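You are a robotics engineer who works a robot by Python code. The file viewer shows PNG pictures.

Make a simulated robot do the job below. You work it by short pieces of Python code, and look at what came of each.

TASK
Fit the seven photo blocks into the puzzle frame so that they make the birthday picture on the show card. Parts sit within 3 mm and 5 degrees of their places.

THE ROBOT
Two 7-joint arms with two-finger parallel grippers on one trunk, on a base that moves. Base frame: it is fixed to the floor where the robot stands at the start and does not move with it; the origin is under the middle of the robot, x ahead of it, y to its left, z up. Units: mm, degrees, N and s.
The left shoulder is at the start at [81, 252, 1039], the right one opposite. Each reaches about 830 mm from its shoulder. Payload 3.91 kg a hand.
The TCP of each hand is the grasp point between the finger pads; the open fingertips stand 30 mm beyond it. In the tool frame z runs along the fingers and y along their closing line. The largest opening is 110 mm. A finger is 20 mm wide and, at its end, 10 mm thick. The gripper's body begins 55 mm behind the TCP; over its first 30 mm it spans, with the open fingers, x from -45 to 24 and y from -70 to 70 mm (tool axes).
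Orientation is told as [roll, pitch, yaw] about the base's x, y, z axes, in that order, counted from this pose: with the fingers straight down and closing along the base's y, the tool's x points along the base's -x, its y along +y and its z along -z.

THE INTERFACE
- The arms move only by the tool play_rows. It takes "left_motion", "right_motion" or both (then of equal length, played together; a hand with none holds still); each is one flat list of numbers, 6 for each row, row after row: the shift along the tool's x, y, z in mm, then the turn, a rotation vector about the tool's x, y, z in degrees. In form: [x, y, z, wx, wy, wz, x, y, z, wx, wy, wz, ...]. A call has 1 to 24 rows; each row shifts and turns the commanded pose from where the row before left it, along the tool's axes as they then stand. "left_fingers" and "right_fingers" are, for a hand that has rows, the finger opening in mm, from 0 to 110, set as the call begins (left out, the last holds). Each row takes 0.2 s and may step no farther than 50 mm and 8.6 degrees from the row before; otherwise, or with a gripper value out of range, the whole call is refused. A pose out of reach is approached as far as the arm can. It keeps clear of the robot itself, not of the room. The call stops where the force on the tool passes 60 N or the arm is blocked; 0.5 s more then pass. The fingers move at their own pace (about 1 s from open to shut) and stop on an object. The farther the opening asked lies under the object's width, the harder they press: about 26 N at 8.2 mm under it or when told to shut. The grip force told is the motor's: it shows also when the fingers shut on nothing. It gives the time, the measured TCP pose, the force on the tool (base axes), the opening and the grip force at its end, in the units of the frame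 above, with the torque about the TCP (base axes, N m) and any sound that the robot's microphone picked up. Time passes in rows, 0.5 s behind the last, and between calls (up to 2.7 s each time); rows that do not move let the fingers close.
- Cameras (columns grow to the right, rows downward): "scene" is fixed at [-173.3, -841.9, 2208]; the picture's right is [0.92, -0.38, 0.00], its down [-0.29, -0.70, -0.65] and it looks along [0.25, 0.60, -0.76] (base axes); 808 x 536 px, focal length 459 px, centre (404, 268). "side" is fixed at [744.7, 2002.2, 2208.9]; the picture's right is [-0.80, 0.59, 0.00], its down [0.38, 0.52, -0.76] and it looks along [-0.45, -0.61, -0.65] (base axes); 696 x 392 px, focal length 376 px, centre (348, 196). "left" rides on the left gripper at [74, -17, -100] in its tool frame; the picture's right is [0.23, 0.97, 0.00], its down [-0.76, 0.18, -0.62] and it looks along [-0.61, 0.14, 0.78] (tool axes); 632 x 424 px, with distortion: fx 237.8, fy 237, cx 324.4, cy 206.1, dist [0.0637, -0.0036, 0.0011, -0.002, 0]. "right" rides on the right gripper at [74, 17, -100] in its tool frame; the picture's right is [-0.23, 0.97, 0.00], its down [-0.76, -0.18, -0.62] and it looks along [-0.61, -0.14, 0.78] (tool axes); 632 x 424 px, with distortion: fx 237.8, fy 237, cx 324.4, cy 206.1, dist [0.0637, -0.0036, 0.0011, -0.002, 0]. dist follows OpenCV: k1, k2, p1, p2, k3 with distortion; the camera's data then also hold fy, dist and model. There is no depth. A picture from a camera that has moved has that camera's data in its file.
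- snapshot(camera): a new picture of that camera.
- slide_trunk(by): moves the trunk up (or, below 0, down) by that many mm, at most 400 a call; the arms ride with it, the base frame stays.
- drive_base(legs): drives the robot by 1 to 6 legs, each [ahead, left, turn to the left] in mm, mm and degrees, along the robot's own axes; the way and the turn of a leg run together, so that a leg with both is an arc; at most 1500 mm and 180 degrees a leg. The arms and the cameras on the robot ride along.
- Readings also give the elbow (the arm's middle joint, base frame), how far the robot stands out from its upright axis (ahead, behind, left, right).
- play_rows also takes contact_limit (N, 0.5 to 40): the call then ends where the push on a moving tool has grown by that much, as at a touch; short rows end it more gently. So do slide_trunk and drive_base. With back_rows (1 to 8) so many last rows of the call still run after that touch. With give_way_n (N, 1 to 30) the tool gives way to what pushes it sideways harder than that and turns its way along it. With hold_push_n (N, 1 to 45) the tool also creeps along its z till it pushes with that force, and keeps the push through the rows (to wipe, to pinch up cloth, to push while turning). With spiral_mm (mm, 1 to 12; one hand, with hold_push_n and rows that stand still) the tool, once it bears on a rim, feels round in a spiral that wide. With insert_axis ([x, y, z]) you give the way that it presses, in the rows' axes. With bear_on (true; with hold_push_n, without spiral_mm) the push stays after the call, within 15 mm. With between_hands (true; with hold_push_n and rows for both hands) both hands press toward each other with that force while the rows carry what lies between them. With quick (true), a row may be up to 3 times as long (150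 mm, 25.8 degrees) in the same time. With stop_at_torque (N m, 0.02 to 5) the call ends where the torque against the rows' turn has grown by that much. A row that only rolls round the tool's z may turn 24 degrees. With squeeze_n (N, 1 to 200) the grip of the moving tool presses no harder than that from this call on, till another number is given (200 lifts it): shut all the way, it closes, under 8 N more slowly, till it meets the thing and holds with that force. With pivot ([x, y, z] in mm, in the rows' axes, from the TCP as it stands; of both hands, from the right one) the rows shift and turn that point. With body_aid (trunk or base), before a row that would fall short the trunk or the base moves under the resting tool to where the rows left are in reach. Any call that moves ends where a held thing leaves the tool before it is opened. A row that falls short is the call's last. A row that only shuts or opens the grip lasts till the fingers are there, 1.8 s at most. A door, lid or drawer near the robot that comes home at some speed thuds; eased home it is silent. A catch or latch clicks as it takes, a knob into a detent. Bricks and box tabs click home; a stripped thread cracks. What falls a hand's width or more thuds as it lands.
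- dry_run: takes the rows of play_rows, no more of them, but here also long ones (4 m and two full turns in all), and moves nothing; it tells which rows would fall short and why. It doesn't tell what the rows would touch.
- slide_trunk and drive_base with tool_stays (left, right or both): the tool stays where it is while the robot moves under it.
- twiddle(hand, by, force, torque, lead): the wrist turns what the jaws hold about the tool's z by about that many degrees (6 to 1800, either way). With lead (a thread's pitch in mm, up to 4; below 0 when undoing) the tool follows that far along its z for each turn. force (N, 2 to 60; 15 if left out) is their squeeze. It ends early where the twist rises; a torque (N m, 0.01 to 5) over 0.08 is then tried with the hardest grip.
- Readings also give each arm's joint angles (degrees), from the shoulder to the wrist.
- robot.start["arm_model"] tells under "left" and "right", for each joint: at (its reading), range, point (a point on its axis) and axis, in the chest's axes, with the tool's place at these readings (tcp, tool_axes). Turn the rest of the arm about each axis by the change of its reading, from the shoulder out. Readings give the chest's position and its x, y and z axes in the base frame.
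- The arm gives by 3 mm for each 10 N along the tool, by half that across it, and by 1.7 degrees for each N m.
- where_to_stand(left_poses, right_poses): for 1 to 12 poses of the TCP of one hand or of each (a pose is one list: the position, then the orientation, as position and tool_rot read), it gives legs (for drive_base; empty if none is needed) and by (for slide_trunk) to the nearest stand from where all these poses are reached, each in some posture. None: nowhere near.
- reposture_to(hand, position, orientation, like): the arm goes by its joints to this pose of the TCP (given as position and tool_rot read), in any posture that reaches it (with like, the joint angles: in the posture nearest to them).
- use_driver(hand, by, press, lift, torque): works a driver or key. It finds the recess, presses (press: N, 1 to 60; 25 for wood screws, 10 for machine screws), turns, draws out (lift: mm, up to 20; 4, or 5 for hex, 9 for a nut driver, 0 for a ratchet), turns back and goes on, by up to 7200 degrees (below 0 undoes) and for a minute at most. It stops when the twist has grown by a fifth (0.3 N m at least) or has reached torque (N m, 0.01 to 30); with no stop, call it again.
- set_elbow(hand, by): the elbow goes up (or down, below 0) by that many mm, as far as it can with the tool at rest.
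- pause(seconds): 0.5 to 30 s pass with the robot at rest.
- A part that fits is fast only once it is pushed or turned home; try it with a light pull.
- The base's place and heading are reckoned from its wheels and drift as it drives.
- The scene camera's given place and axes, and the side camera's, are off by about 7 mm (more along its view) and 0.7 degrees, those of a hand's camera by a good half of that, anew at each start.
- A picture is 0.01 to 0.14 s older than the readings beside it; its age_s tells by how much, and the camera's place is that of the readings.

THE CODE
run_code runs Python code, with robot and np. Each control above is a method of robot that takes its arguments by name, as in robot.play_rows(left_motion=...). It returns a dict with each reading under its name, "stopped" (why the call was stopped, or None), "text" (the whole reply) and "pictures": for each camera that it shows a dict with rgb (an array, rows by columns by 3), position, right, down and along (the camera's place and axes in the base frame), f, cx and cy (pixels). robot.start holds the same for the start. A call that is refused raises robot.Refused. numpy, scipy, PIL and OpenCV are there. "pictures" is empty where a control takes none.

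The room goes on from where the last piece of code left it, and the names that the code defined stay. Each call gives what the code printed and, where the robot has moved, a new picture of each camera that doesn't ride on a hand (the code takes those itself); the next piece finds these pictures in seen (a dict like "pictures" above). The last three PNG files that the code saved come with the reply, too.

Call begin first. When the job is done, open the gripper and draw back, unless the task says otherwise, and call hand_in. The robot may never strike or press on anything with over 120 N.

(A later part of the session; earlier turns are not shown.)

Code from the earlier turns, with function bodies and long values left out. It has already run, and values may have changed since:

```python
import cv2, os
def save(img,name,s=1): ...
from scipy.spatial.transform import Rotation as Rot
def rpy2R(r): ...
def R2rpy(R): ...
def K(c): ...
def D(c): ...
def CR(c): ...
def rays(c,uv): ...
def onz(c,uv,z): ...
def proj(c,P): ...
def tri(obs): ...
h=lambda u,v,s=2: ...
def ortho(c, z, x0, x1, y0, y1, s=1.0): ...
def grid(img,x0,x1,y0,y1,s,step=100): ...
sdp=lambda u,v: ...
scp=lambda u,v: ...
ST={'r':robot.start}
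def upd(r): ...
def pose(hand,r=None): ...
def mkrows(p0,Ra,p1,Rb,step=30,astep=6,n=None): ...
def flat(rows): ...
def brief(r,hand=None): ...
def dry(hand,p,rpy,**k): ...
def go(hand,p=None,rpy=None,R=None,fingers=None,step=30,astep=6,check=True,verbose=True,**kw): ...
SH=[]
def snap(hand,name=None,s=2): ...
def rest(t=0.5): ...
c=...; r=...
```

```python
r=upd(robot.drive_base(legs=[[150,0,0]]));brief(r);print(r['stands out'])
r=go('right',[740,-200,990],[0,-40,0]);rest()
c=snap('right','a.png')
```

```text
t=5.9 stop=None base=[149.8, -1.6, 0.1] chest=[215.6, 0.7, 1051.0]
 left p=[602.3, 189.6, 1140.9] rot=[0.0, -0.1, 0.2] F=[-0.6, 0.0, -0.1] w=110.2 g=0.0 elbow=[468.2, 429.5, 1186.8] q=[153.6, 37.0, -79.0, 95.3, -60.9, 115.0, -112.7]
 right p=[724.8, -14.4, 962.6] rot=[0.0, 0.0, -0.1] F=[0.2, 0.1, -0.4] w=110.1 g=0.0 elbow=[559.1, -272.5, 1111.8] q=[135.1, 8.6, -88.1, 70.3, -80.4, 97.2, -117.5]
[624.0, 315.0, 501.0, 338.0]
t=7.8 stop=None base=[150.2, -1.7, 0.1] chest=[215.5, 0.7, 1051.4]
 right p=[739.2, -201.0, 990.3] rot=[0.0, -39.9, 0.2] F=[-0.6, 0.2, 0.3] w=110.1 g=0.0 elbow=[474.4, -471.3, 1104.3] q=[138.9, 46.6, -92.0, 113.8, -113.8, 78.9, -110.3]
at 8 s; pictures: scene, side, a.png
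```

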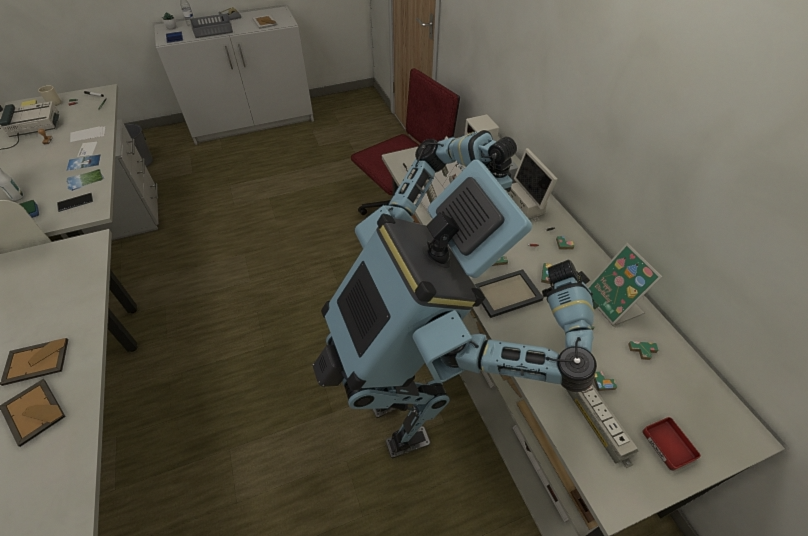

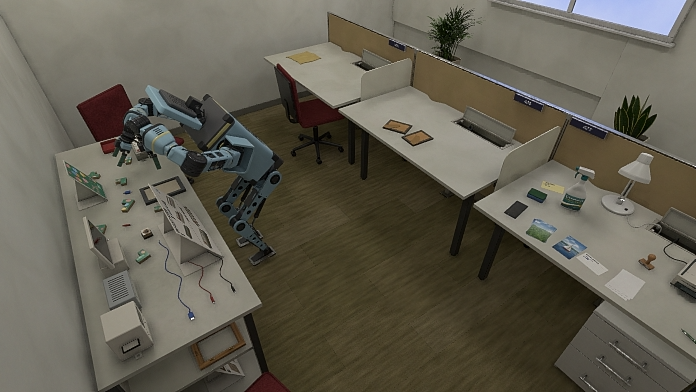

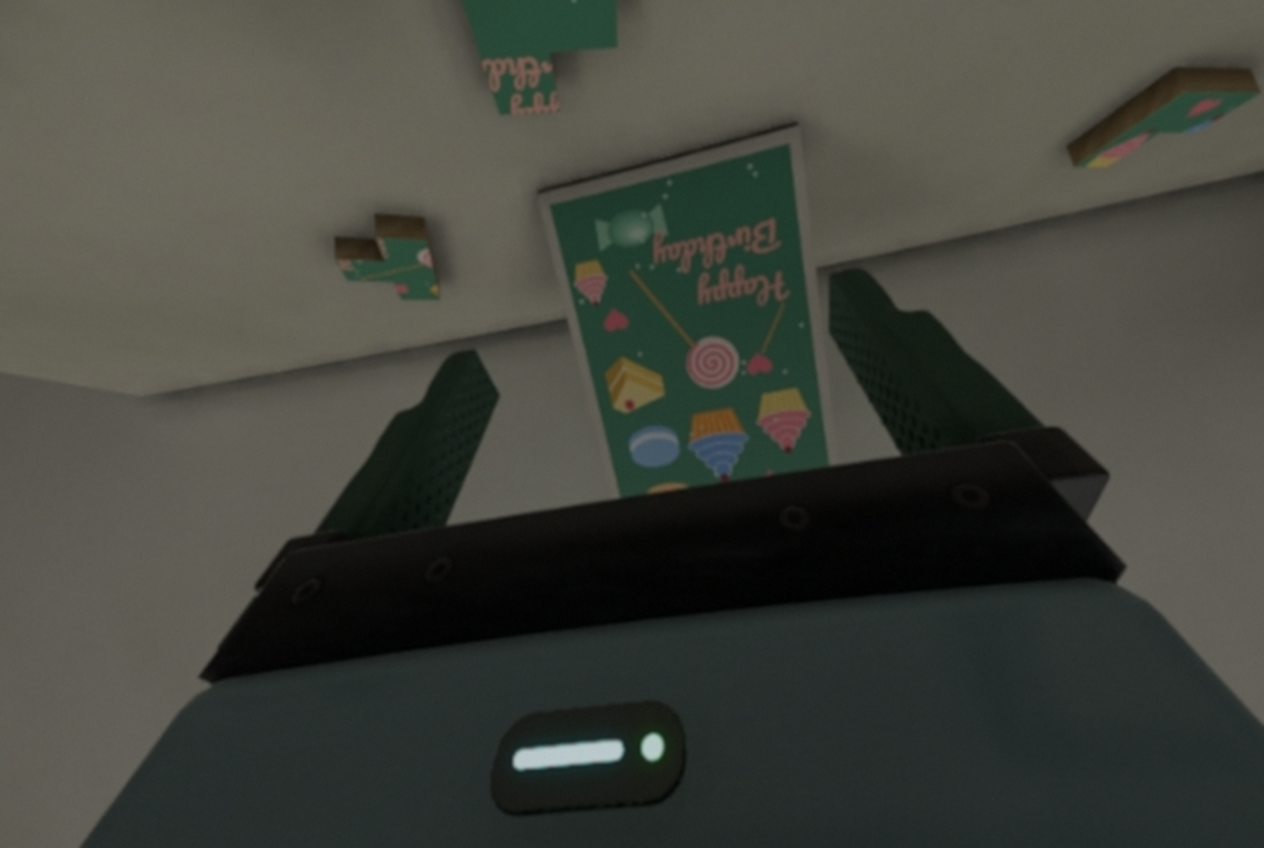

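```python
r=go('right',[800,-205,1020],[0,-48,0]);rest()
c=snap('right','a.png');cardc=c
```

```text
t=9.5 stop=None base=[150.2, -1.6, 0.1] chest=[215.3, 0.7, 1051.4]
 right p=[800.5, -204.6, 1019.7] rot=[-0.4, -48.2, 0.2] F=[-0.3, -1.1, 0.5] w=110.1 g=0.0 elbow=[484.0, -458.4, 1108.0] q=[138.3, 43.2, -91.2, 103.9, -120.4, 73.5, -114.7]
at 10 s; pictures: scene, side, a.png
```

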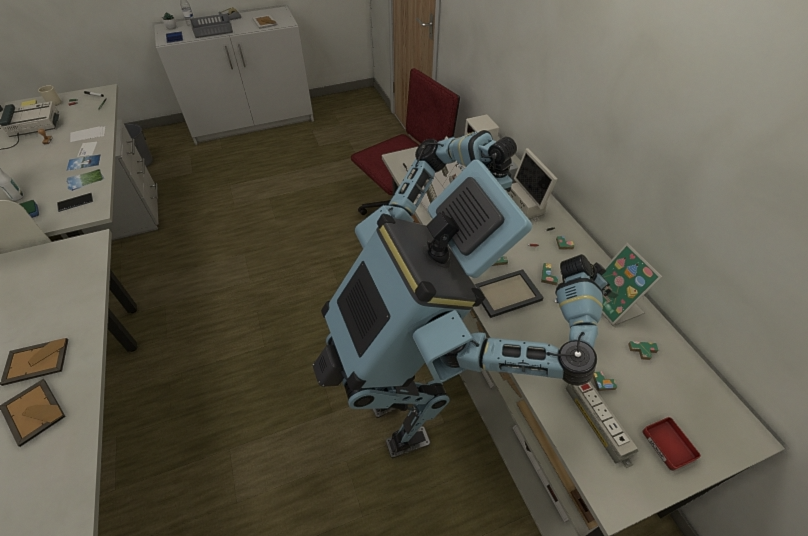

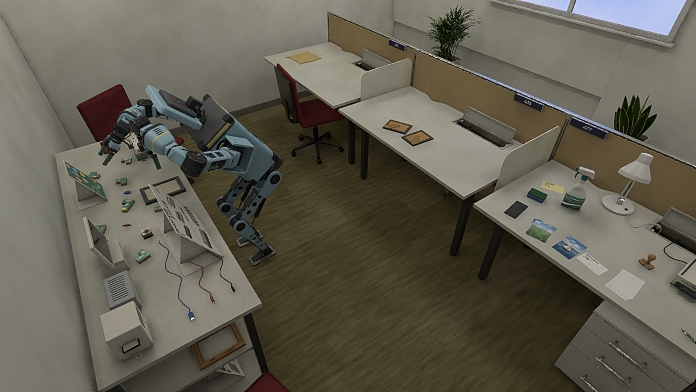

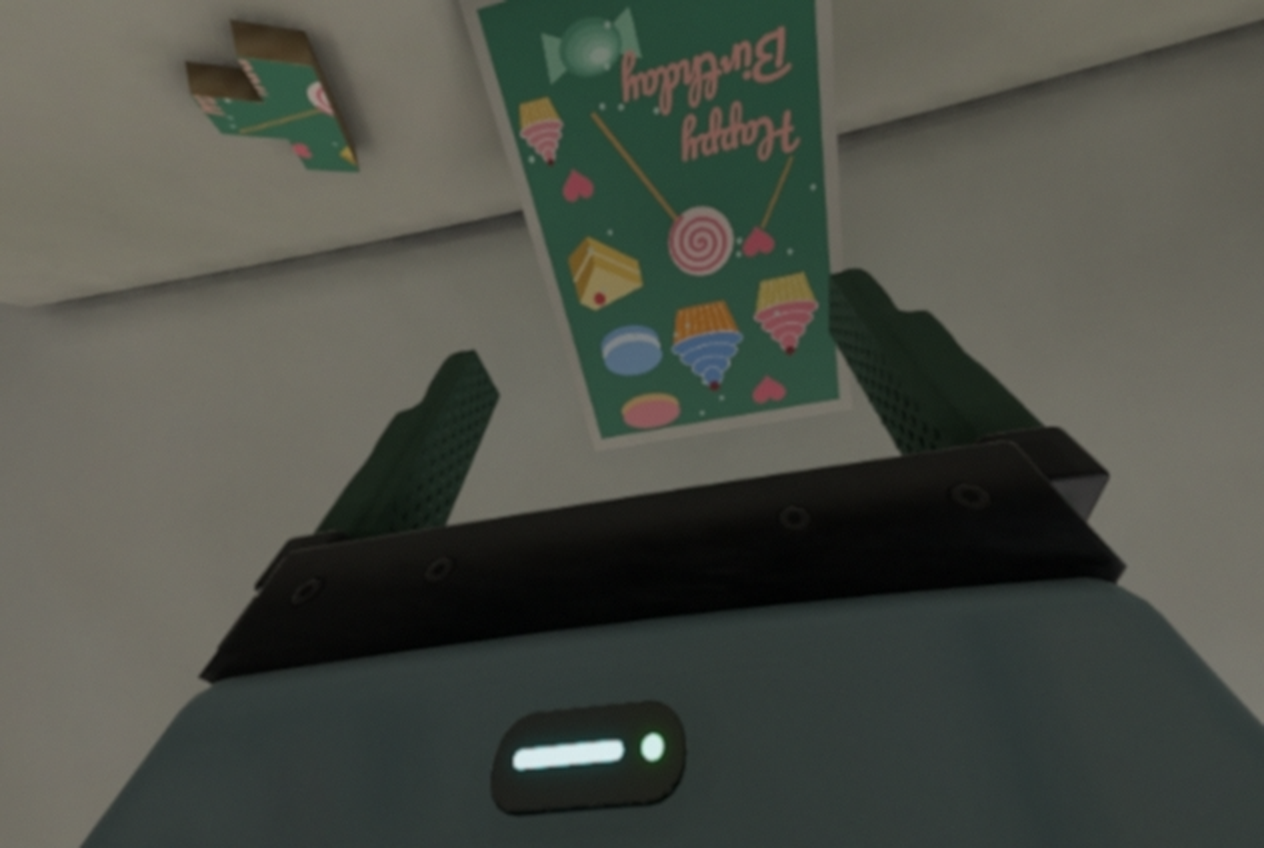

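```python
r=go('right',[795,-203,1010],[0,-42,0]);rest()
c=snap('right','a.png');cardc=c
```

```text
t=10.7 stop=None base=[150.2, -1.6, 0.1] chest=[215.5, 0.8, 1051.4]
 right p=[795.4, -202.9, 1010.2] rot=[0.7, -42.0, -0.4] F=[0.6, 0.3, 0.5] w=110.1 g=0.0 elbow=[488.4, -456.0, 1108.6] q=[138.2, 42.3, -90.6, 101.6, -114.0, 75.6, -117.2]
at 11 s; pictures: scene, side, a.png
```

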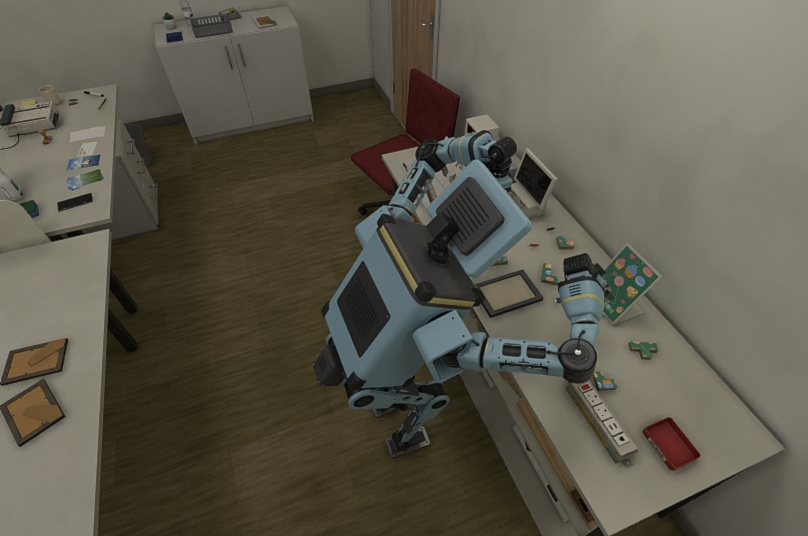

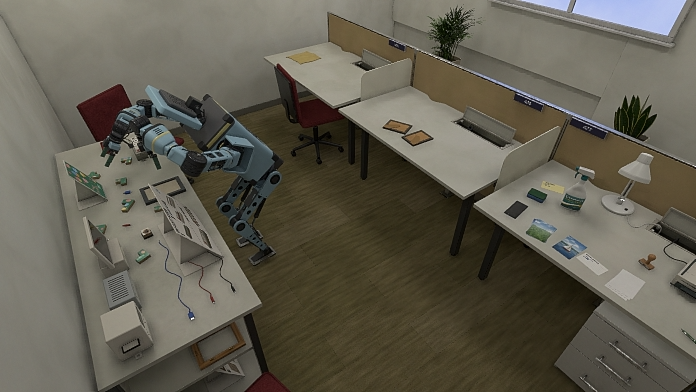

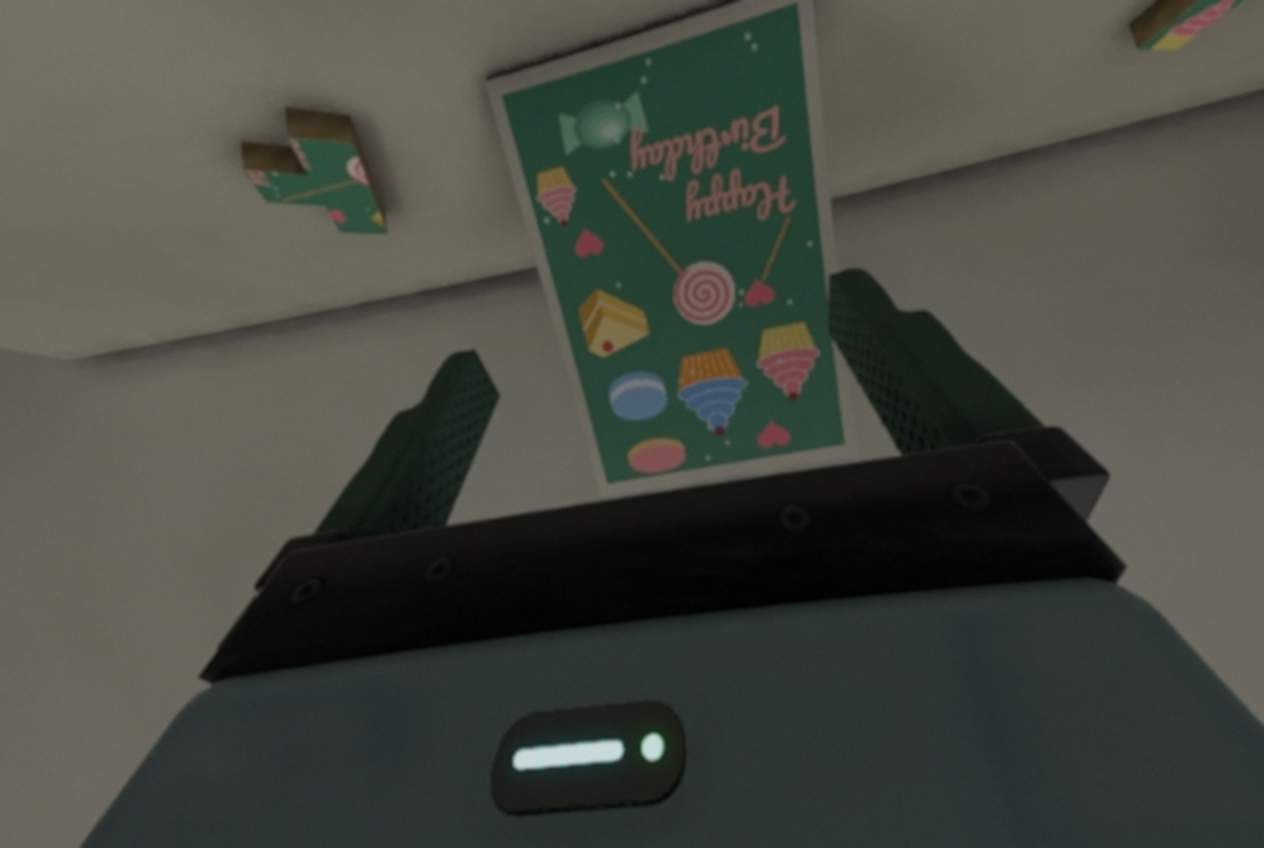

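```python
pts=np.array([h(845,444),h(607,483),h(502,95),h(798,3)])  # TL TR BR BL
n=cv2.undistortPoints(pts.reshape(-1,1,2),K(c),D(c)).reshape(-1,2)
H=cv2.getPerspectiveTransform(np.float32([[0,0],[600,0],[600,900],[0,900]]),np.float32(n))
U,V=np.meshgrid(np.arange(600)+.5,np.arange(900)+.5)
q=np.stack([U,V,np.ones_like(U)],-1).reshape(-1,3)@H.T;q=q/q[:,2:]
uv=proj(c,(q*100)@CR(c).T+c['position']).reshape(900,600,2).astype(np.float32)
CARD=cv2.remap(c['rgb'],uv[...,0],uv[...,1],cv2.INTER_CUBIC)
im=np.clip(CARD*1.6,0,255).astype(np.uint8)
for i in range(1,4): cv2.line(im,(150*i,0),(150*i,900),(255,255,255),1)
for i in range(1,6): cv2.line(im,(0,150*i),(600,150*i),(255,255,255),1)
save(im,'card.png')
def br(im,g=1.6): return np.clip(im*g,0,255).astype(np.uint8)
views={}
r=go('right',[750,-235,920],[0,0,0]);rest();views['C']=snap('right')
r=go('right',[700,-450,940],[0,0,0]);rest();views['E']=snap('right')
r=go('right',[860,-400,930],[0,-8,0]);rest();views['D']=snap('right')
cen={'A':(640,170),'B':(800,15),'C':(780,-232),'D':(922,-398),'E':(708,-448),'F':(965,140),'G':(830,452)}
ims=[br(ortho(views[k],815,cen[k][0]-70,cen[k][0]+70,cen[k][1]-70,cen[k][1]+70,4)) for k in 'CED']
save(np.hstack(ims),'b.png')
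```

```text
t=13.3 stop=None base=[150.2, -1.6, 0.1] chest=[216.1, 0.6, 1048.0]
 right p=[750.8, -233.0, 920.0] rot=[-0.3, 0.2, 0.1] F=[-0.6, 0.3, 0.0] w=110.1 g=0.1 elbow=[512.4, -424.5, 1084.4] q=[133.7, 37.1, -93.0, 81.7, -82.7, 94.5, -135.4]
t=15.8 stop=None base=[150.2, -1.6, 0.1] chest=[215.9, 0.7, 1050.8]
 right p=[699.7, -450.7, 939.9] rot=[-0.2, 0.0, 0.1] F=[-0.8, -0.2, 0.3] w=110.1 g=0.1 elbow=[405.8, -534.0, 1074.7] q=[134.8, 63.1, -90.6, 84.3, -86.0, 99.9, -158.5]
DRY: right hand would fall short: row 6 (row 6: joint 7 at its end (1 is at the shoulder); short by 7.0 mm and 0.0 degrees; another posture of the arm reaches the last pose; with body_aid the robot looks for a place from which the rows are in reach)
Traceback (most recent call last):
  File "code11", line 17, in <module>
    r=go('right',[860,-400,930],[0,-8,0]);rest();views['D']=snap('right')
  File "code6", line 10, in go
    print('DRY:',d['text']); raise RuntimeError('not in reach')
                             ^^^^^^^^^^^^^^^^^^^^^^^^^^^^^^^^^^
RuntimeError: not in reach
at 16 s; pictures: scene, side, card.png
```

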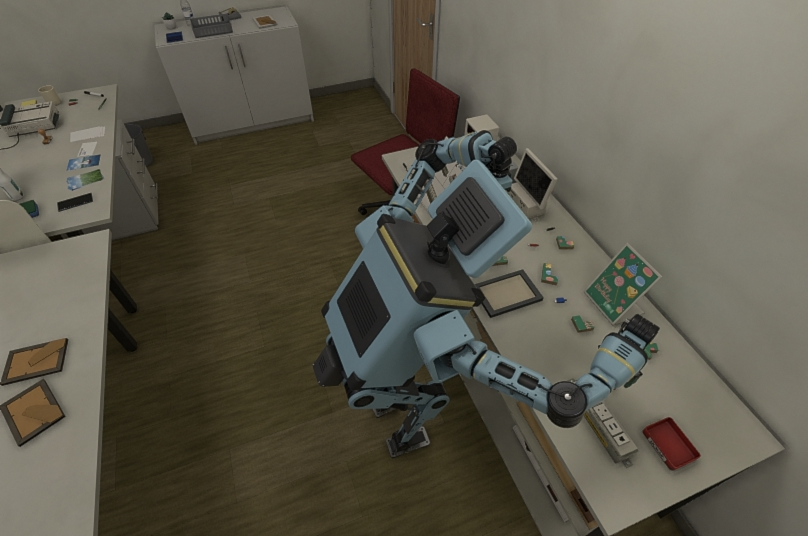

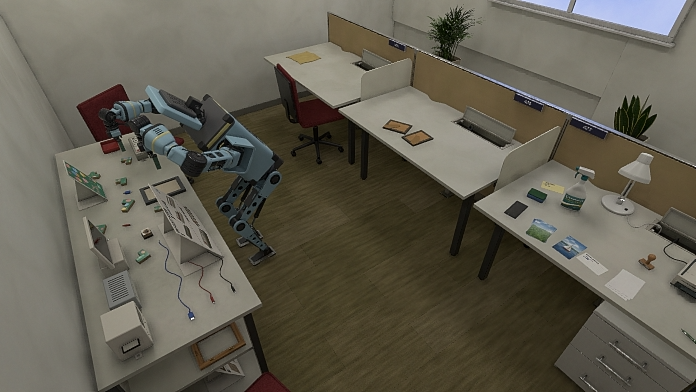

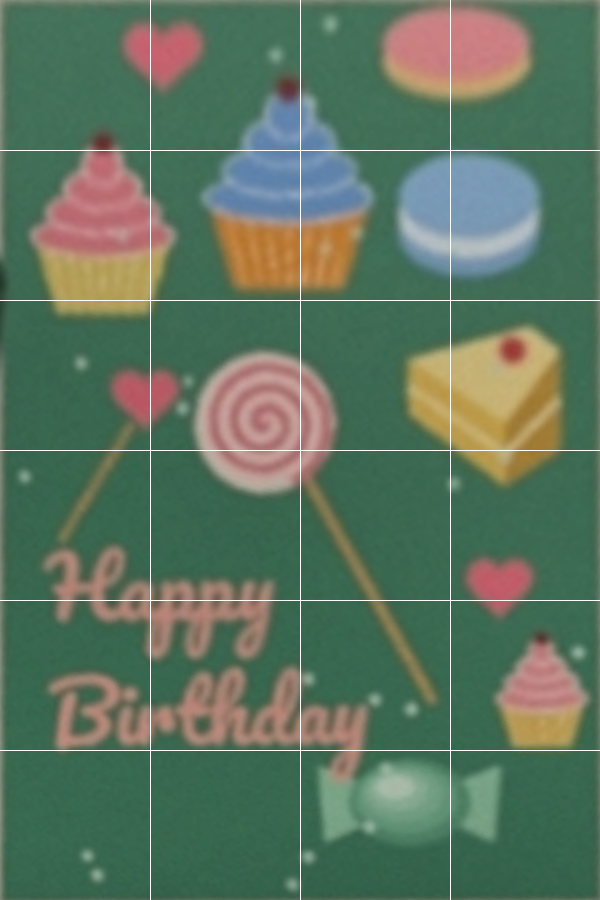

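```python
cen={'A':(640,170),'B':(800,15),'C':(780,-232),'D':(922,-398),'E':(708,-448),'F':(965,140),'G':(830,452)}
r=go('right',[840,-400,930],[0,-8,-20]);rest();views['D']=snap('right')
ims=[br(ortho(views[k],815,cen[k][0]-70,cen[k][0]+70,cen[k][1]-70,cen[k][1]+70,4)) for k in 'CED']
save(np.hstack(ims),'b.png')
```

```text
t=17.8 stop=None base=[150.2, -1.6, 0.1] chest=[215.0, 0.4, 1056.0]
 right p=[840.4, -401.8, 929.0] rot=[0.0, -8.0, -20.1] F=[-0.3, 0.4, 0.3] w=110.1 g=0.0 elbow=[515.9, -430.3, 1078.6] q=[130.8, 37.5, -90.9, 50.2, -92.1, 89.8, -147.4]
at 18 s; pictures: scene, side, b.png
```

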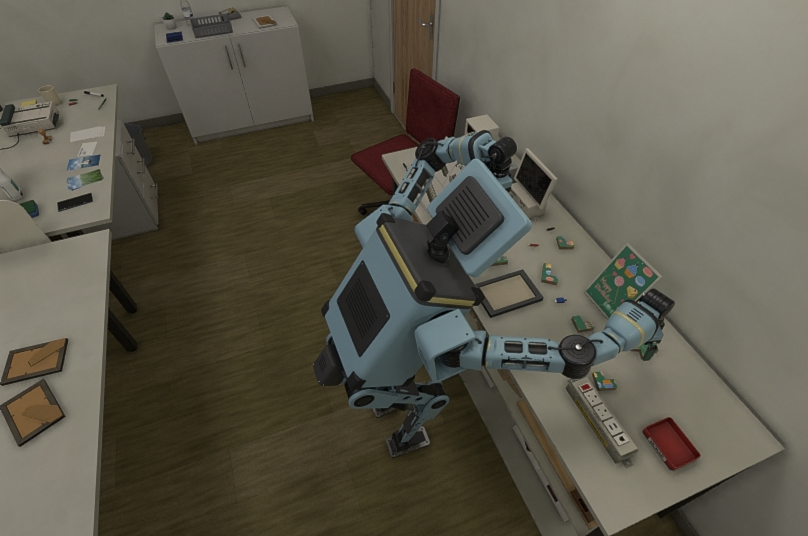

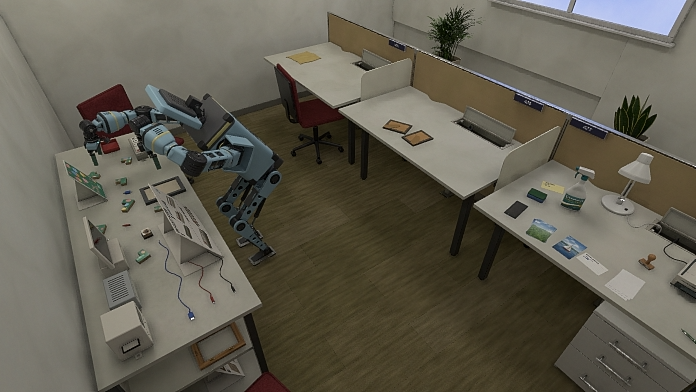

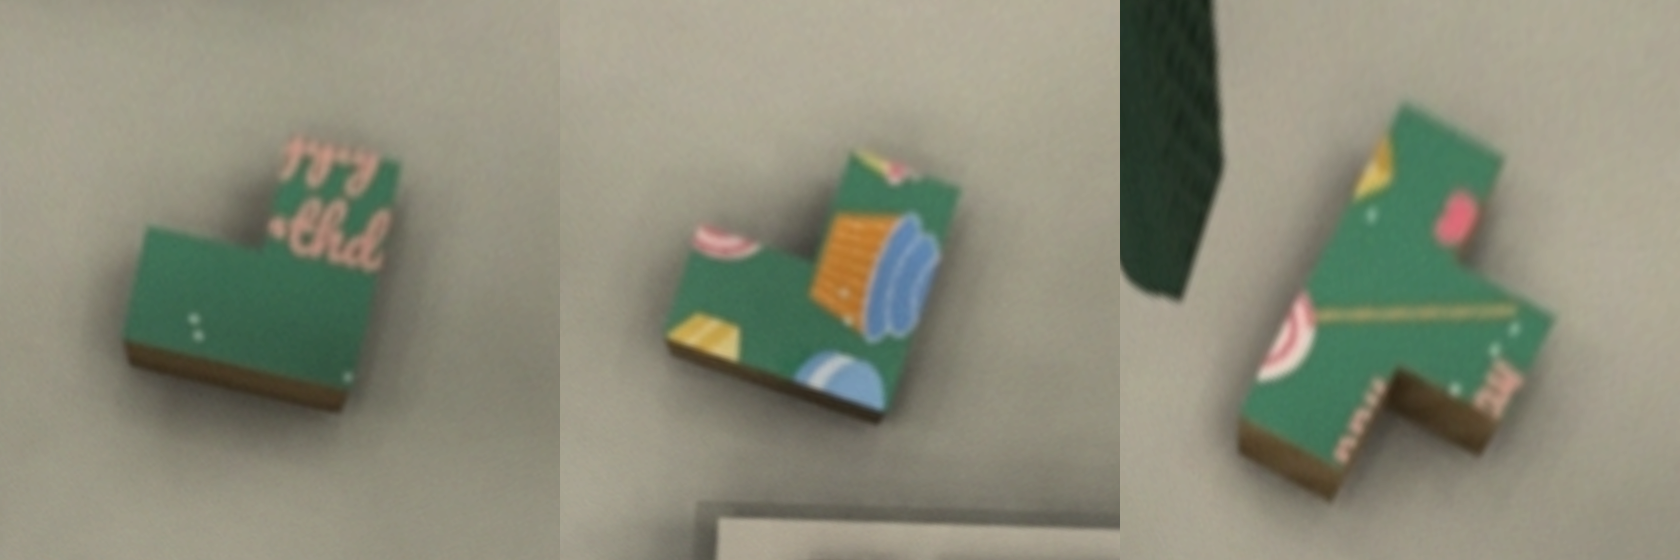

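```python
go('left',[560,330,1160],[0,-25,0])
go('right',[720,-150,950],[0,0,0])
cal=[]
for p,rp in [([575,-15,930],[0,0,0]),([570,-20,890],[0,10,0]),([600,-20,920],[0,0,35]),([580,10,930],[0,0,-45]),([590,30,920],[0,0,-90]),([610,20,880],[0,0,-90])]:
    go('right',p,rp);rest();cal.append(snap('right'))
save(np.vstack([np.hstack([br(c['rgb'][:300]) for c in cal[i:i+2]]) for i in (0,2,4)]),'a.png')
```

```text
t=19.7 stop=None base=[150.2, -1.6, 0.1] chest=[214.3, 0.1, 1053.9]
 left p=[560.5, 328.3, 1159.9] rot=[0.1, -25.0, 0.0] F=[-0.4, 0.4, 0.0] w=110.2 g=0.0 elbow=[364.3, 544.0, 1141.2] q=[156.6, 65.3, -70.7, 116.5, -74.1, 112.0, -125.2]
t=22.1 stop=None base=[150.2, -1.6, 0.1] chest=[214.4, 0.8, 1057.5]
 right p=[719.0, -149.5, 951.3] rot=[0.0, 0.1, 0.0] F=[-0.5, -0.8, -0.7] w=110.1 g=0.1 elbow=[533.3, -387.7, 1094.3] q=[131.8, 29.6, -86.5, 86.4, -82.9, 98.3, -122.3]
t=23.9 stop=None base=[150.2, -1.6, 0.1] chest=[215.2, -0.1, 1051.0]
 right p=[574.7, -14.3, 930.8] rot=[0.2, -0.2, -0.1] F=[-0.5, 0.3, 0.4] w=110.1 g=0.1 elbow=[553.4, -321.7, 1093.8] q=[132.4, 17.5, -85.3, 108.5, -79.8, 94.0, -88.1]
t=25.2 stop=None base=[150.2, -1.6, 0.1] chest=[215.1, -0.2, 1051.0]
 right p=[569.6, -20.3, 887.8] rot=[0.0, 10.3, -0.1] F=[0.2, -1.2, 0.2] w=110.1 g=0.0 elbow=[555.4, -326.3, 1057.2] q=[126.2, 18.0, -86.8, 104.6, -76.2, 93.8, -92.4]
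t=27.4 stop=None base=[150.2, -1.6, 0.1] chest=[215.6, 0.6, 1047.1]
 right p=[602.7, -20.0, 920.3] rot=[-0.1, 0.1, 35.1] F=[0.4, 0.0, -0.3] w=110.1 g=0.1 elbow=[558.9, -321.1, 1077.7] q=[130.4, 17.7, -84.6, 104.0, -82.1, 95.7, -128.0]
t=31.1 stop=None base=[150.2, -1.6, 0.1] chest=[215.5, -0.0, 1047.3]
 right p=[578.5, 10.4, 929.7] rot=[0.2, 0.0, -44.7] F=[-0.7, 0.6, -0.4] w=110.1 g=0.0 elbow=[557.6, -296.4, 1097.7] q=[134.4, 13.1, -86.9, 104.2, -78.7, 92.8, -43.7]
t=33.5 stop=None base=[150.2, -1.6, 0.1] chest=[216.5, 0.4, 1045.6]
 right p=[590.7, 29.2, 920.5] rot=[-0.2, 0.0, -90.0] F=[0.0, -0.7, 0.3] w=110.1 g=0.0 elbow=[556.6, -275.6, 1107.5] q=[136.7, 9.6, -90.9, 99.0, -77.2, 89.5, -0.6]
t=34.9 stop=None base=[150.2, -1.6, 0.1] chest=[216.4, 0.4, 1045.6]
 right p=[611.2, 20.3, 879.4] rot=[-0.2, 0.0, -89.9] F=[1.0, 0.3, -0.3] w=110.1 g=0.0 elbow=[563.3, -283.0, 1081.4] q=[132.7, 10.9, -93.9, 97.7, -81.5, 86.9, -3.6]
at 35 s; pictures: scene, side, a.png
```

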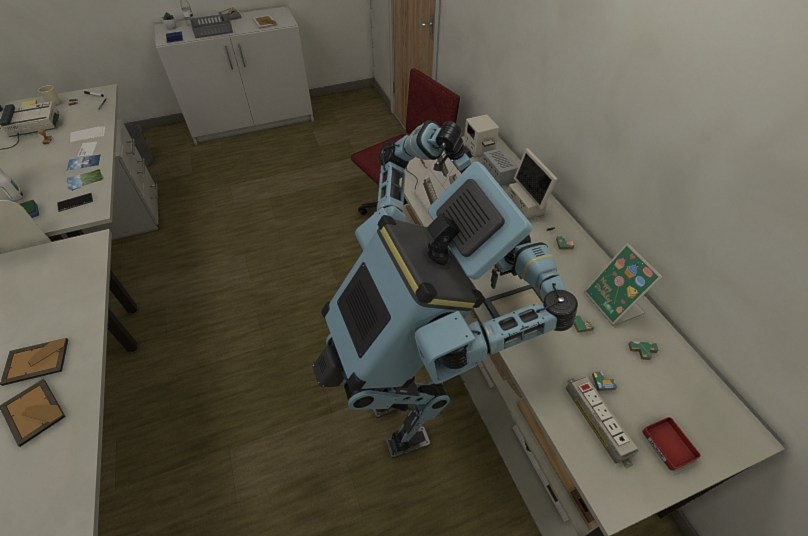

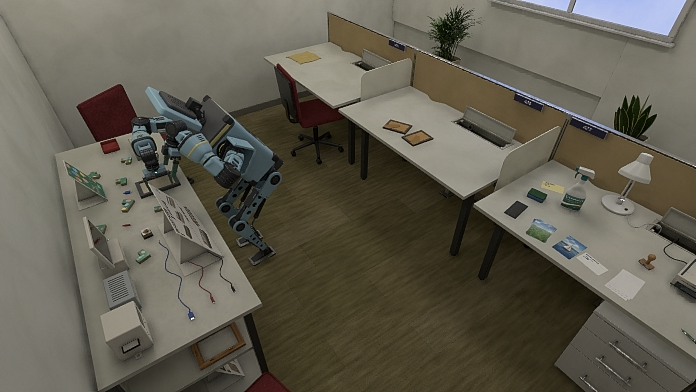

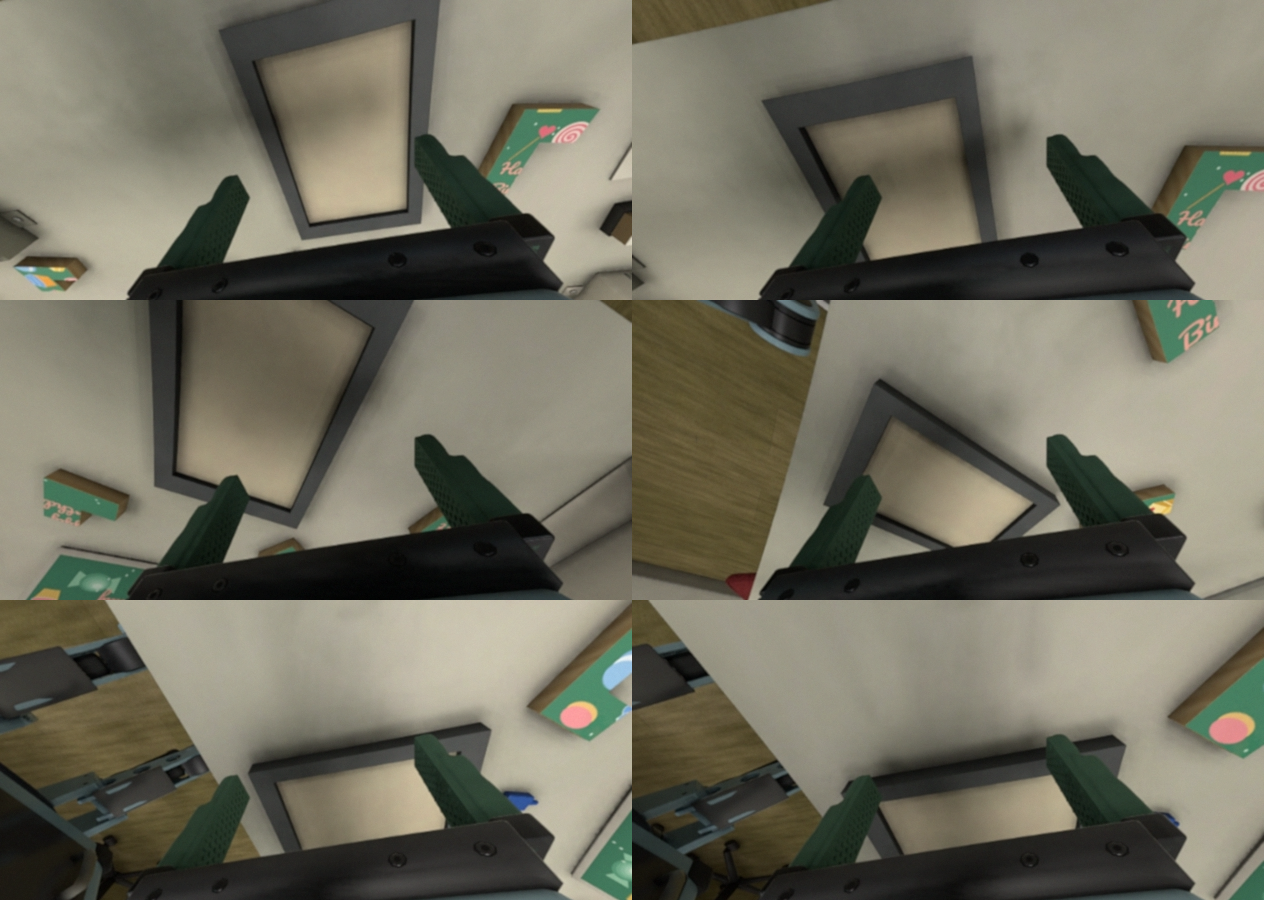

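```python
for p,rp in [([600,-20,930],[0,0,-90]),([600,-20,900],[-12,0,-110]),([600,0,930],[0,0,-135]),([630,10,935],[0,0,-180]),([620,0,880],[0,0,-180]),([620,-20,930],[0,0,-220])]:
    go('right',p,rp);rest();cal.append(snap('right'))
save(np.vstack([np.hstack([br(c['rgb'][:300]) for c in cal[i:i+2]]) for i in (6,8,10)]),'a.png')
for c in cal: print(np.round(c['R'].T@(c['position']-c['tcp']),2),np.round(Rot.from_matrix((cal[0]['R'].T@CR(cal[0]))@(c['R'].T@CR(c)).T).as_rotvec(degrees=True),2))
```

```text
t=36.4 stop=None base=[150.2, -1.6, 0.1] chest=[216.5, 0.3, 1045.6]
 right p=[598.2, -21.6, 931.7] rot=[0.0, 0.0, -90.5] F=[-0.8, -0.2, 0.1] w=110.1 g=0.1 elbow=[552.1, -325.2, 1106.2] q=[137.1, 18.0, -89.8, 104.4, -76.8, 91.1, -3.0]
t=38.1 stop=None base=[150.2, -1.6, 0.1] chest=[216.2, 0.5, 1048.5]
 right p=[598.8, -19.1, 899.4] rot=[-12.0, -0.2, -109.9] F=[0.4, 0.1, -0.5] w=110.1 g=0.0 elbow=[557.5, -327.5, 1082.6] q=[132.0, 18.7, -91.7, 98.7, -70.4, 87.9, 9.7]
t=40.1 stop=None base=[150.2, -1.7, 0.1] chest=[216.2, 0.3, 1048.5]
 right p=[602.1, 0.2, 930.4] rot=[0.1, 0.3, -135.3] F=[0.3, -0.1, 1.2] w=110.1 g=0.0 elbow=[551.4, -301.6, 1123.4] q=[140.0, 14.4, -93.8, 101.2, -74.8, 87.1, 41.3]
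t=42.6 stop=None base=[150.2, -1.6, 0.1] chest=[217.2, 0.5, 1043.9]
 right p=[628.9, 9.4, 934.0] rot=[0.2, -0.1, -179.8] F=[0.0, 0.4, -0.4] w=110.1 g=0.0 elbow=[547.2, -285.8, 1139.4] q=[143.6, 11.3, -98.1, 93.2, -70.8, 85.3, 79.6]
t=43.9 stop=None base=[150.2, -1.6, 0.1] chest=[214.6, -0.2, 1051.5]
 right p=[620.0, -1.3, 879.5] rot=[0.3, -0.2, 179.7] F=[0.4, -0.1, 0.0] w=110.1 g=0.1 elbow=[555.8, -296.7, 1118.9] q=[138.6, 13.0, -102.2, 98.4, -76.5, 79.6, 82.9]
t=46.1 stop=None base=[150.2, -1.6, 0.1] chest=[214.6, -0.1, 1051.5]
 right p=[620.8, -18.9, 930.8] rot=[-0.1, 0.0, 140.0] F=[-0.2, -0.1, -0.5] w=110.1 g=0.0 elbow=[537.1, -311.7, 1152.6] q=[145.2, 16.0, -101.6, 99.4, -70.2, 81.7, 120.0]
[ 72.38  15.29 -99.47] [0. 0. 0.]
[  73.08   18.51 -102.17] [ 0.16  0.04 -0.11]
[  74.06   17.14 -100.63] [ 0.12 -0.12  0.  ]
[  72.81   17.92 -101.04] [-0.03  0.12 -0.1 ]
[  74.37   16.55 -100.23] [ 0.07  0.24 -0.17]
[  73.07   17.35 -100.53] [ 0.08  0.16 -0.25]
[  74.35   17.35 -100.2 ] [ 0.07  0.12 -0.15]
[ 74.91  17.99 -99.99] [ 0.3   0.03 -0.23]
[  74.94   16.75 -100.11] [ 0.19  0.12 -0.17]
[  74.51   17.24 -100.64] [ 0.17  0.08 -0.09]
[  74.83   16.13 -100.78] [ 0.01 -0.01  0.09]
[  73.28   16.37 -101.03] [ 0.12  0.01 -0.16]
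at 47 s; pictures: scene, side, a.png
```

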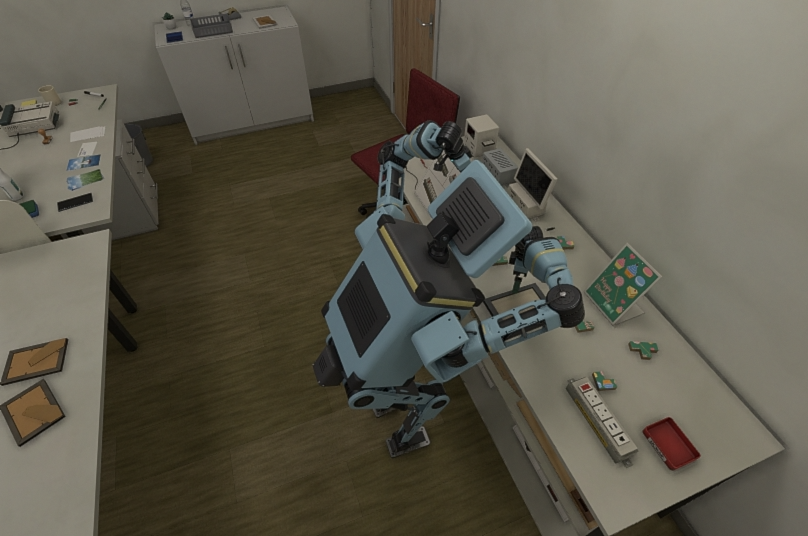

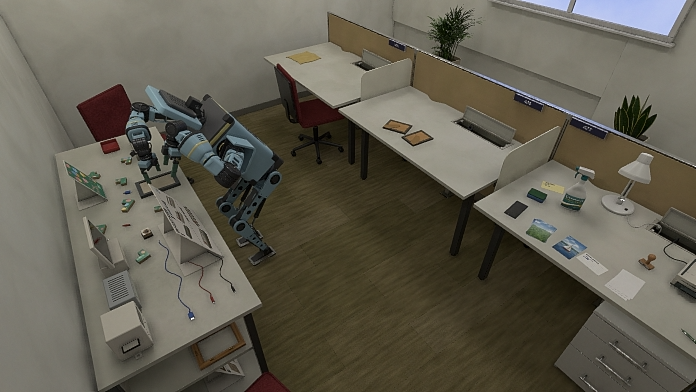

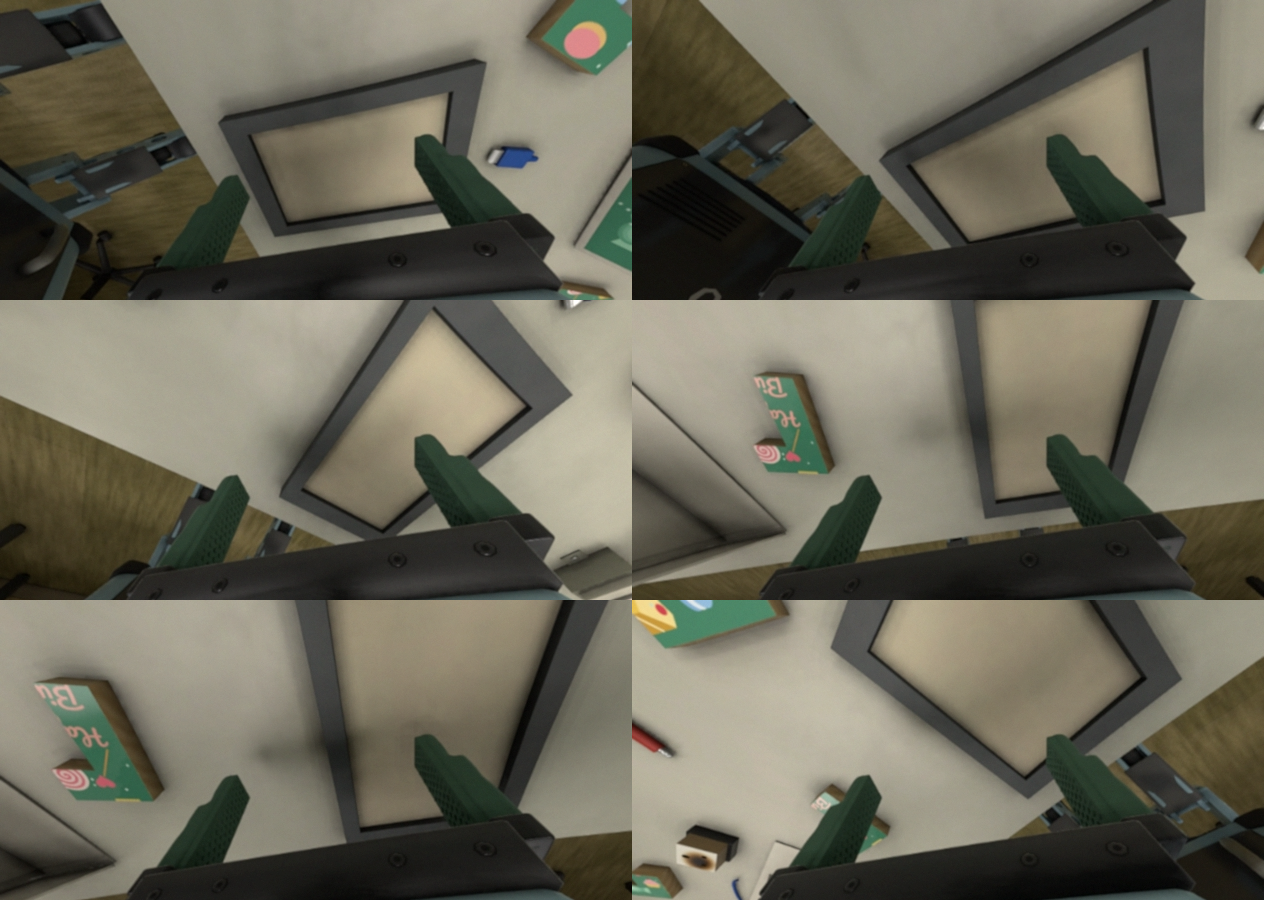

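```python
from scipy.optimize import least_squares
from scipy.ndimage import map_coordinates, gaussian_filter1d
def Rz(a): a=np.radians(a);return np.array([[np.cos(a),-np.sin(a),0],[np.sin(a),np.cos(a),0],[0,0,1.]])
def withpose(c,p,M):
    d=dict(c);d['position']=p;d['right'],d['down'],d['along']=M[:,0],M[:,1],M[:,2];return d
def corr(c,m,e=None):
    M=CR(c);p=np.array(c['position'],float)
    p=p+M@m[:3];M=M@Rot.from_rotvec(m[3:6],degrees=True).as_matrix()
    if e is not None: p=p+e[:3];M=Rot.from_rotvec(e[3:6],degrees=True).as_matrix()@M
    return withpose(c,p,M)
def openmask(hand):
    m=np.zeros((424,632),np.uint8)
    if hand=='right':
        P=[(0,848),(0,800),(190,680),(250,580),(285,535),(312,528),(392,408),(418,398),(445,348),(478,345),(503,392),(452,520),(897,452),(826,335),(826,272),(862,264),(900,305),(930,308),(1040,424),(1062,424),(1112,472),(1130,570),(1264,700),(1264,848)]
    else:
        P=[(0,848),(0,690),(90,525),(155,450),(205,408),(242,408),(352,303),(388,298),(422,260),(465,266),(466,335),(392,448),(842,516),(794,390),(818,344),(850,348),(878,398),(905,408),(985,535),(1005,540),(1100,680),(1264,800),(1264,848)]
    cv2.fillPoly(m,[np.int32(np.array(P)/2)],1)
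    return cv2.dilate(m,np.ones((9,9),np.uint8))
MASK={hd:openmask(hd) for hd in('left','right')}
def gray(c):
    return c['rgb'].astype(np.float32).mean(2)
def measure(c,img,P0,P1,inside,pol,w,mask,n=None,trim=3.,thr=3):
    # inside: 3D direction; pol=+1: img grows toward 'inside'
    Ln=np.linalg.norm(P1-P0);n=n or max(3,int(Ln/4))
    t=np.linspace(trim/Ln,1-trim/Ln,n)[:,None];P=P0+(P1-P0)*t
    a=proj(c,P);b=proj(c,P+(P1-P0)/Ln*.5);i_=proj(c,P+inside*.5)
    tg=b-a;tg/=np.linalg.norm(tg,axis=1)[:,None]+1e-9
    nr=np.c_[-tg[:,1],tg[:,0]];nr*=np.sign(((i_-a)*nr).sum(1))[:,None]
    s=np.arange(-w-2,w+2.01,.25);out=[]
    for k in range(n):
        pts=a[k]+s[:,None]*nr[k]
        if pts.min()<2 or pts[:,0].max()>img.shape[1]-3 or pts[:,1].max()>img.shape[0]-3: continue
        if mask is not None and mask[pts[:,1].astype(int),pts[:,0].astype(int)].any(): continue
        pr=np.mean([map_coordinates(img,[(pts+o*tg[k])[:,1],(pts+o*tg[k])[:,0]],order=1) for o in(-1.5,-.5,.5,1.5)],0)
        g=gaussian_filter1d(pr,2.5,order=1)*4
        g=g*pol if pol else np.abs(g)
        j=8+np.argmax(g[8:-8])
        if g[j]<thr or j==8 or j==len(s)-9: continue
        den=g[j-1]-2*g[j]+g[j+1]
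        off=.5*(g[j-1]-g[j+1])/den if den<0 else 0
        out.append(a[k]+(s[j]+off*.25)*nr[k])
    return np.array(out).reshape(-1,2)
def camrays(c,uv):
    n=cv2.undistortPointsIter(np.array(uv,float).reshape(-1,1,2),K(c),D(c),None,None,(3,50,1e-9)).reshape(-1,2)
    return np.c_[n,np.ones(len(n))]
def lres(p,M,q,P0,P1,f=237.5):
    nn=np.cross(P0-p,P1-p)@M
    return f*(q@nn)/np.hypot(nn[0],nn[1])
# frame: x,y,yaw,zt,li,wi,lo,wo,zf,z0
def frame_edge(fp,ring,side,lev):
    a,b=(fp[4]/2,fp[5]/2) if ring=='i' else (fp[6]/2,fp[7]/2)
    cs=[(a,b),(a,-b),(-a,-b),(-a,b)];z={'t':fp[3],'f':fp[8],'0':fp[9]}[lev]
    Rm=Rz(fp[2]);o=np.array([fp[0],fp[1],z])
    P0=o+Rm@np.r_[cs[side],0];P1=o+Rm@np.r_[cs[(side+1)%4],0]
    out=Rm@np.array([(1,0,0),(0,-1,0),(-1,0,0),(0,1,0)][side],float)
    return P0,P1,out
def frame_obs(c,fp,w,mask):
    g=gray(c);obs=[]
    for side in range(4):
        P0,P1,out=frame_edge(fp,'i',side,'t');vis=(c['position']-P0)@out<0
        lev='f' if vis else 't'
        P0,P1,out=frame_edge(fp,'i',side,lev)
        obs.append((('i',side,lev),measure(c,g,P0,P1,-out,1,w,mask,trim=8)))
        P0,P1,out=frame_edge(fp,'o',side,'t');vis=(c['position']-P0)@out>0
        lev='0' if vis else 't'
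        P0,P1,out=frame_edge(fp,'o',side,lev)
        obs.append((('o',side,lev),measure(c,g,P0,P1,out,1,w,mask,trim=8)))
    return [(k,camrays(c,uv),uv) for k,uv in obs if len(uv)>1]
fp=np.array([607,-1.5,-2,810,182,121,228,154,802,798.]);mR=np.zeros(6);E=np.zeros((len(cal),6))
def bundle(cal,fp,m,E,hand,ws=(8,5,3,2),sp=.7,sr=.12):
    for w in ws:
        O=[frame_obs(corr(c,m,e),fp,w,MASK[hand]) for c,e in zip(cal,E)]
        def f(x):
            fp_,m_,E_=x[:10],x[10:16],x[16:].reshape(-1,6);r=[]
            ed={}
            for c,e,ob in zip(cal,E_,O):
                cc=corr(c,m_,e);M=CR(cc)
                for k,q,uv in ob:
                    if k not in ed: ed[k]=frame_edge(fp_,*k)
                    rr=lres(cc['position'],M,q,*ed[k][:2]);r.append(rr/np.sqrt(1+(rr/(w/5))**2)**.5/.4)
            r+= [(E_[:,:3]/sp).ravel(),(E_[:,3:]/sr).ravel(),m_[:3]/4,m_[3:]/.5]
            return np.concatenate(r)
        s=least_squares(f,np.r_[fp,m,E.ravel()],max_nfev=15)
        fp,m,E=s.x[:10],s.x[10:16],s.x[16:].reshape(-1,6)
        print(w,np.round(fp,2),np.round(m,2),'rms',np.sqrt(np.mean(s.fun**2))*.4)
    print('sd',np.round(np.sqrt(np.diag(np.linalg.inv(s.jac.T@s.jac)))[:16],2))
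    return fp,m,E,O
fp,mR,E,O=bundle(cal,fp,mR,E,'right')
print(np.round(E,2))
print(np.round([c['tcp']+c['R']@[74,17,-100]-c['position'] for c in cal],2))
```

```text
8 [ 6.13220e+02 -1.89000e+00 -1.67000e+00  8.17290e+02  1.73050e+02
  1.15350e+02  2.16860e+02  1.46880e+02  8.11380e+02  2.74192e+03] [ 1.29  2.39  4.18 -0.01 -0.06  0.05] rms 0.3921159215046843
5 [ 6.15580000e+02 -8.60000000e-01 -1.45000000e+00  8.11350000e+02
  1.81250000e+02  1.20480000e+02  2.28500000e+02  1.54380000e+02
  8.06600000e+02 -2.06542216e+06] [ 2.78  0.48 -0.28 -0.14 -0.34 -0.43] rms 0.2546073061168123
3 [ 6.16260000e+02 -2.43000000e+00 -2.03000000e+00  8.11850000e+02
  1.84420000e+02  1.22410000e+02  2.30680000e+02  1.56090000e+02
  8.05980000e+02  1.35491723e+09] [ 0.96  0.55 -3.1  -0.16 -0.31  0.04] rms 0.22989333279832247
2 [ 6.16150000e+02 -2.74000000e+00 -2.17000000e+00  8.14750000e+02
  1.82740000e+02  1.21330000e+02  2.27920000e+02  1.54330000e+02
  8.08420000e+02 -2.70983445e+09] [ 1.29  1.2  -2.92 -0.22 -0.43  0.09] rms 0.16937282019554523
Traceback (most recent call last):
  File "code15", line 89, in <module>
    fp,mR,E,O=bundle(cal,fp,mR,E,'right')
              ~~~~~~^^^^^^^^^^^^^^^^^^^^^
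  File "code15", line 87, in bundle
    print('sd',np.round(np.sqrt(np.diag(np.linalg.inv(s.jac.T@s.jac)))[:16],2))
                                        ~~~~~~~~~~~~~^^^^^^^^^^^^^^^
numpy.linalg.LinAlgError: Singular matrix
at 47 s; pictures: none, as the robot has not moved
```

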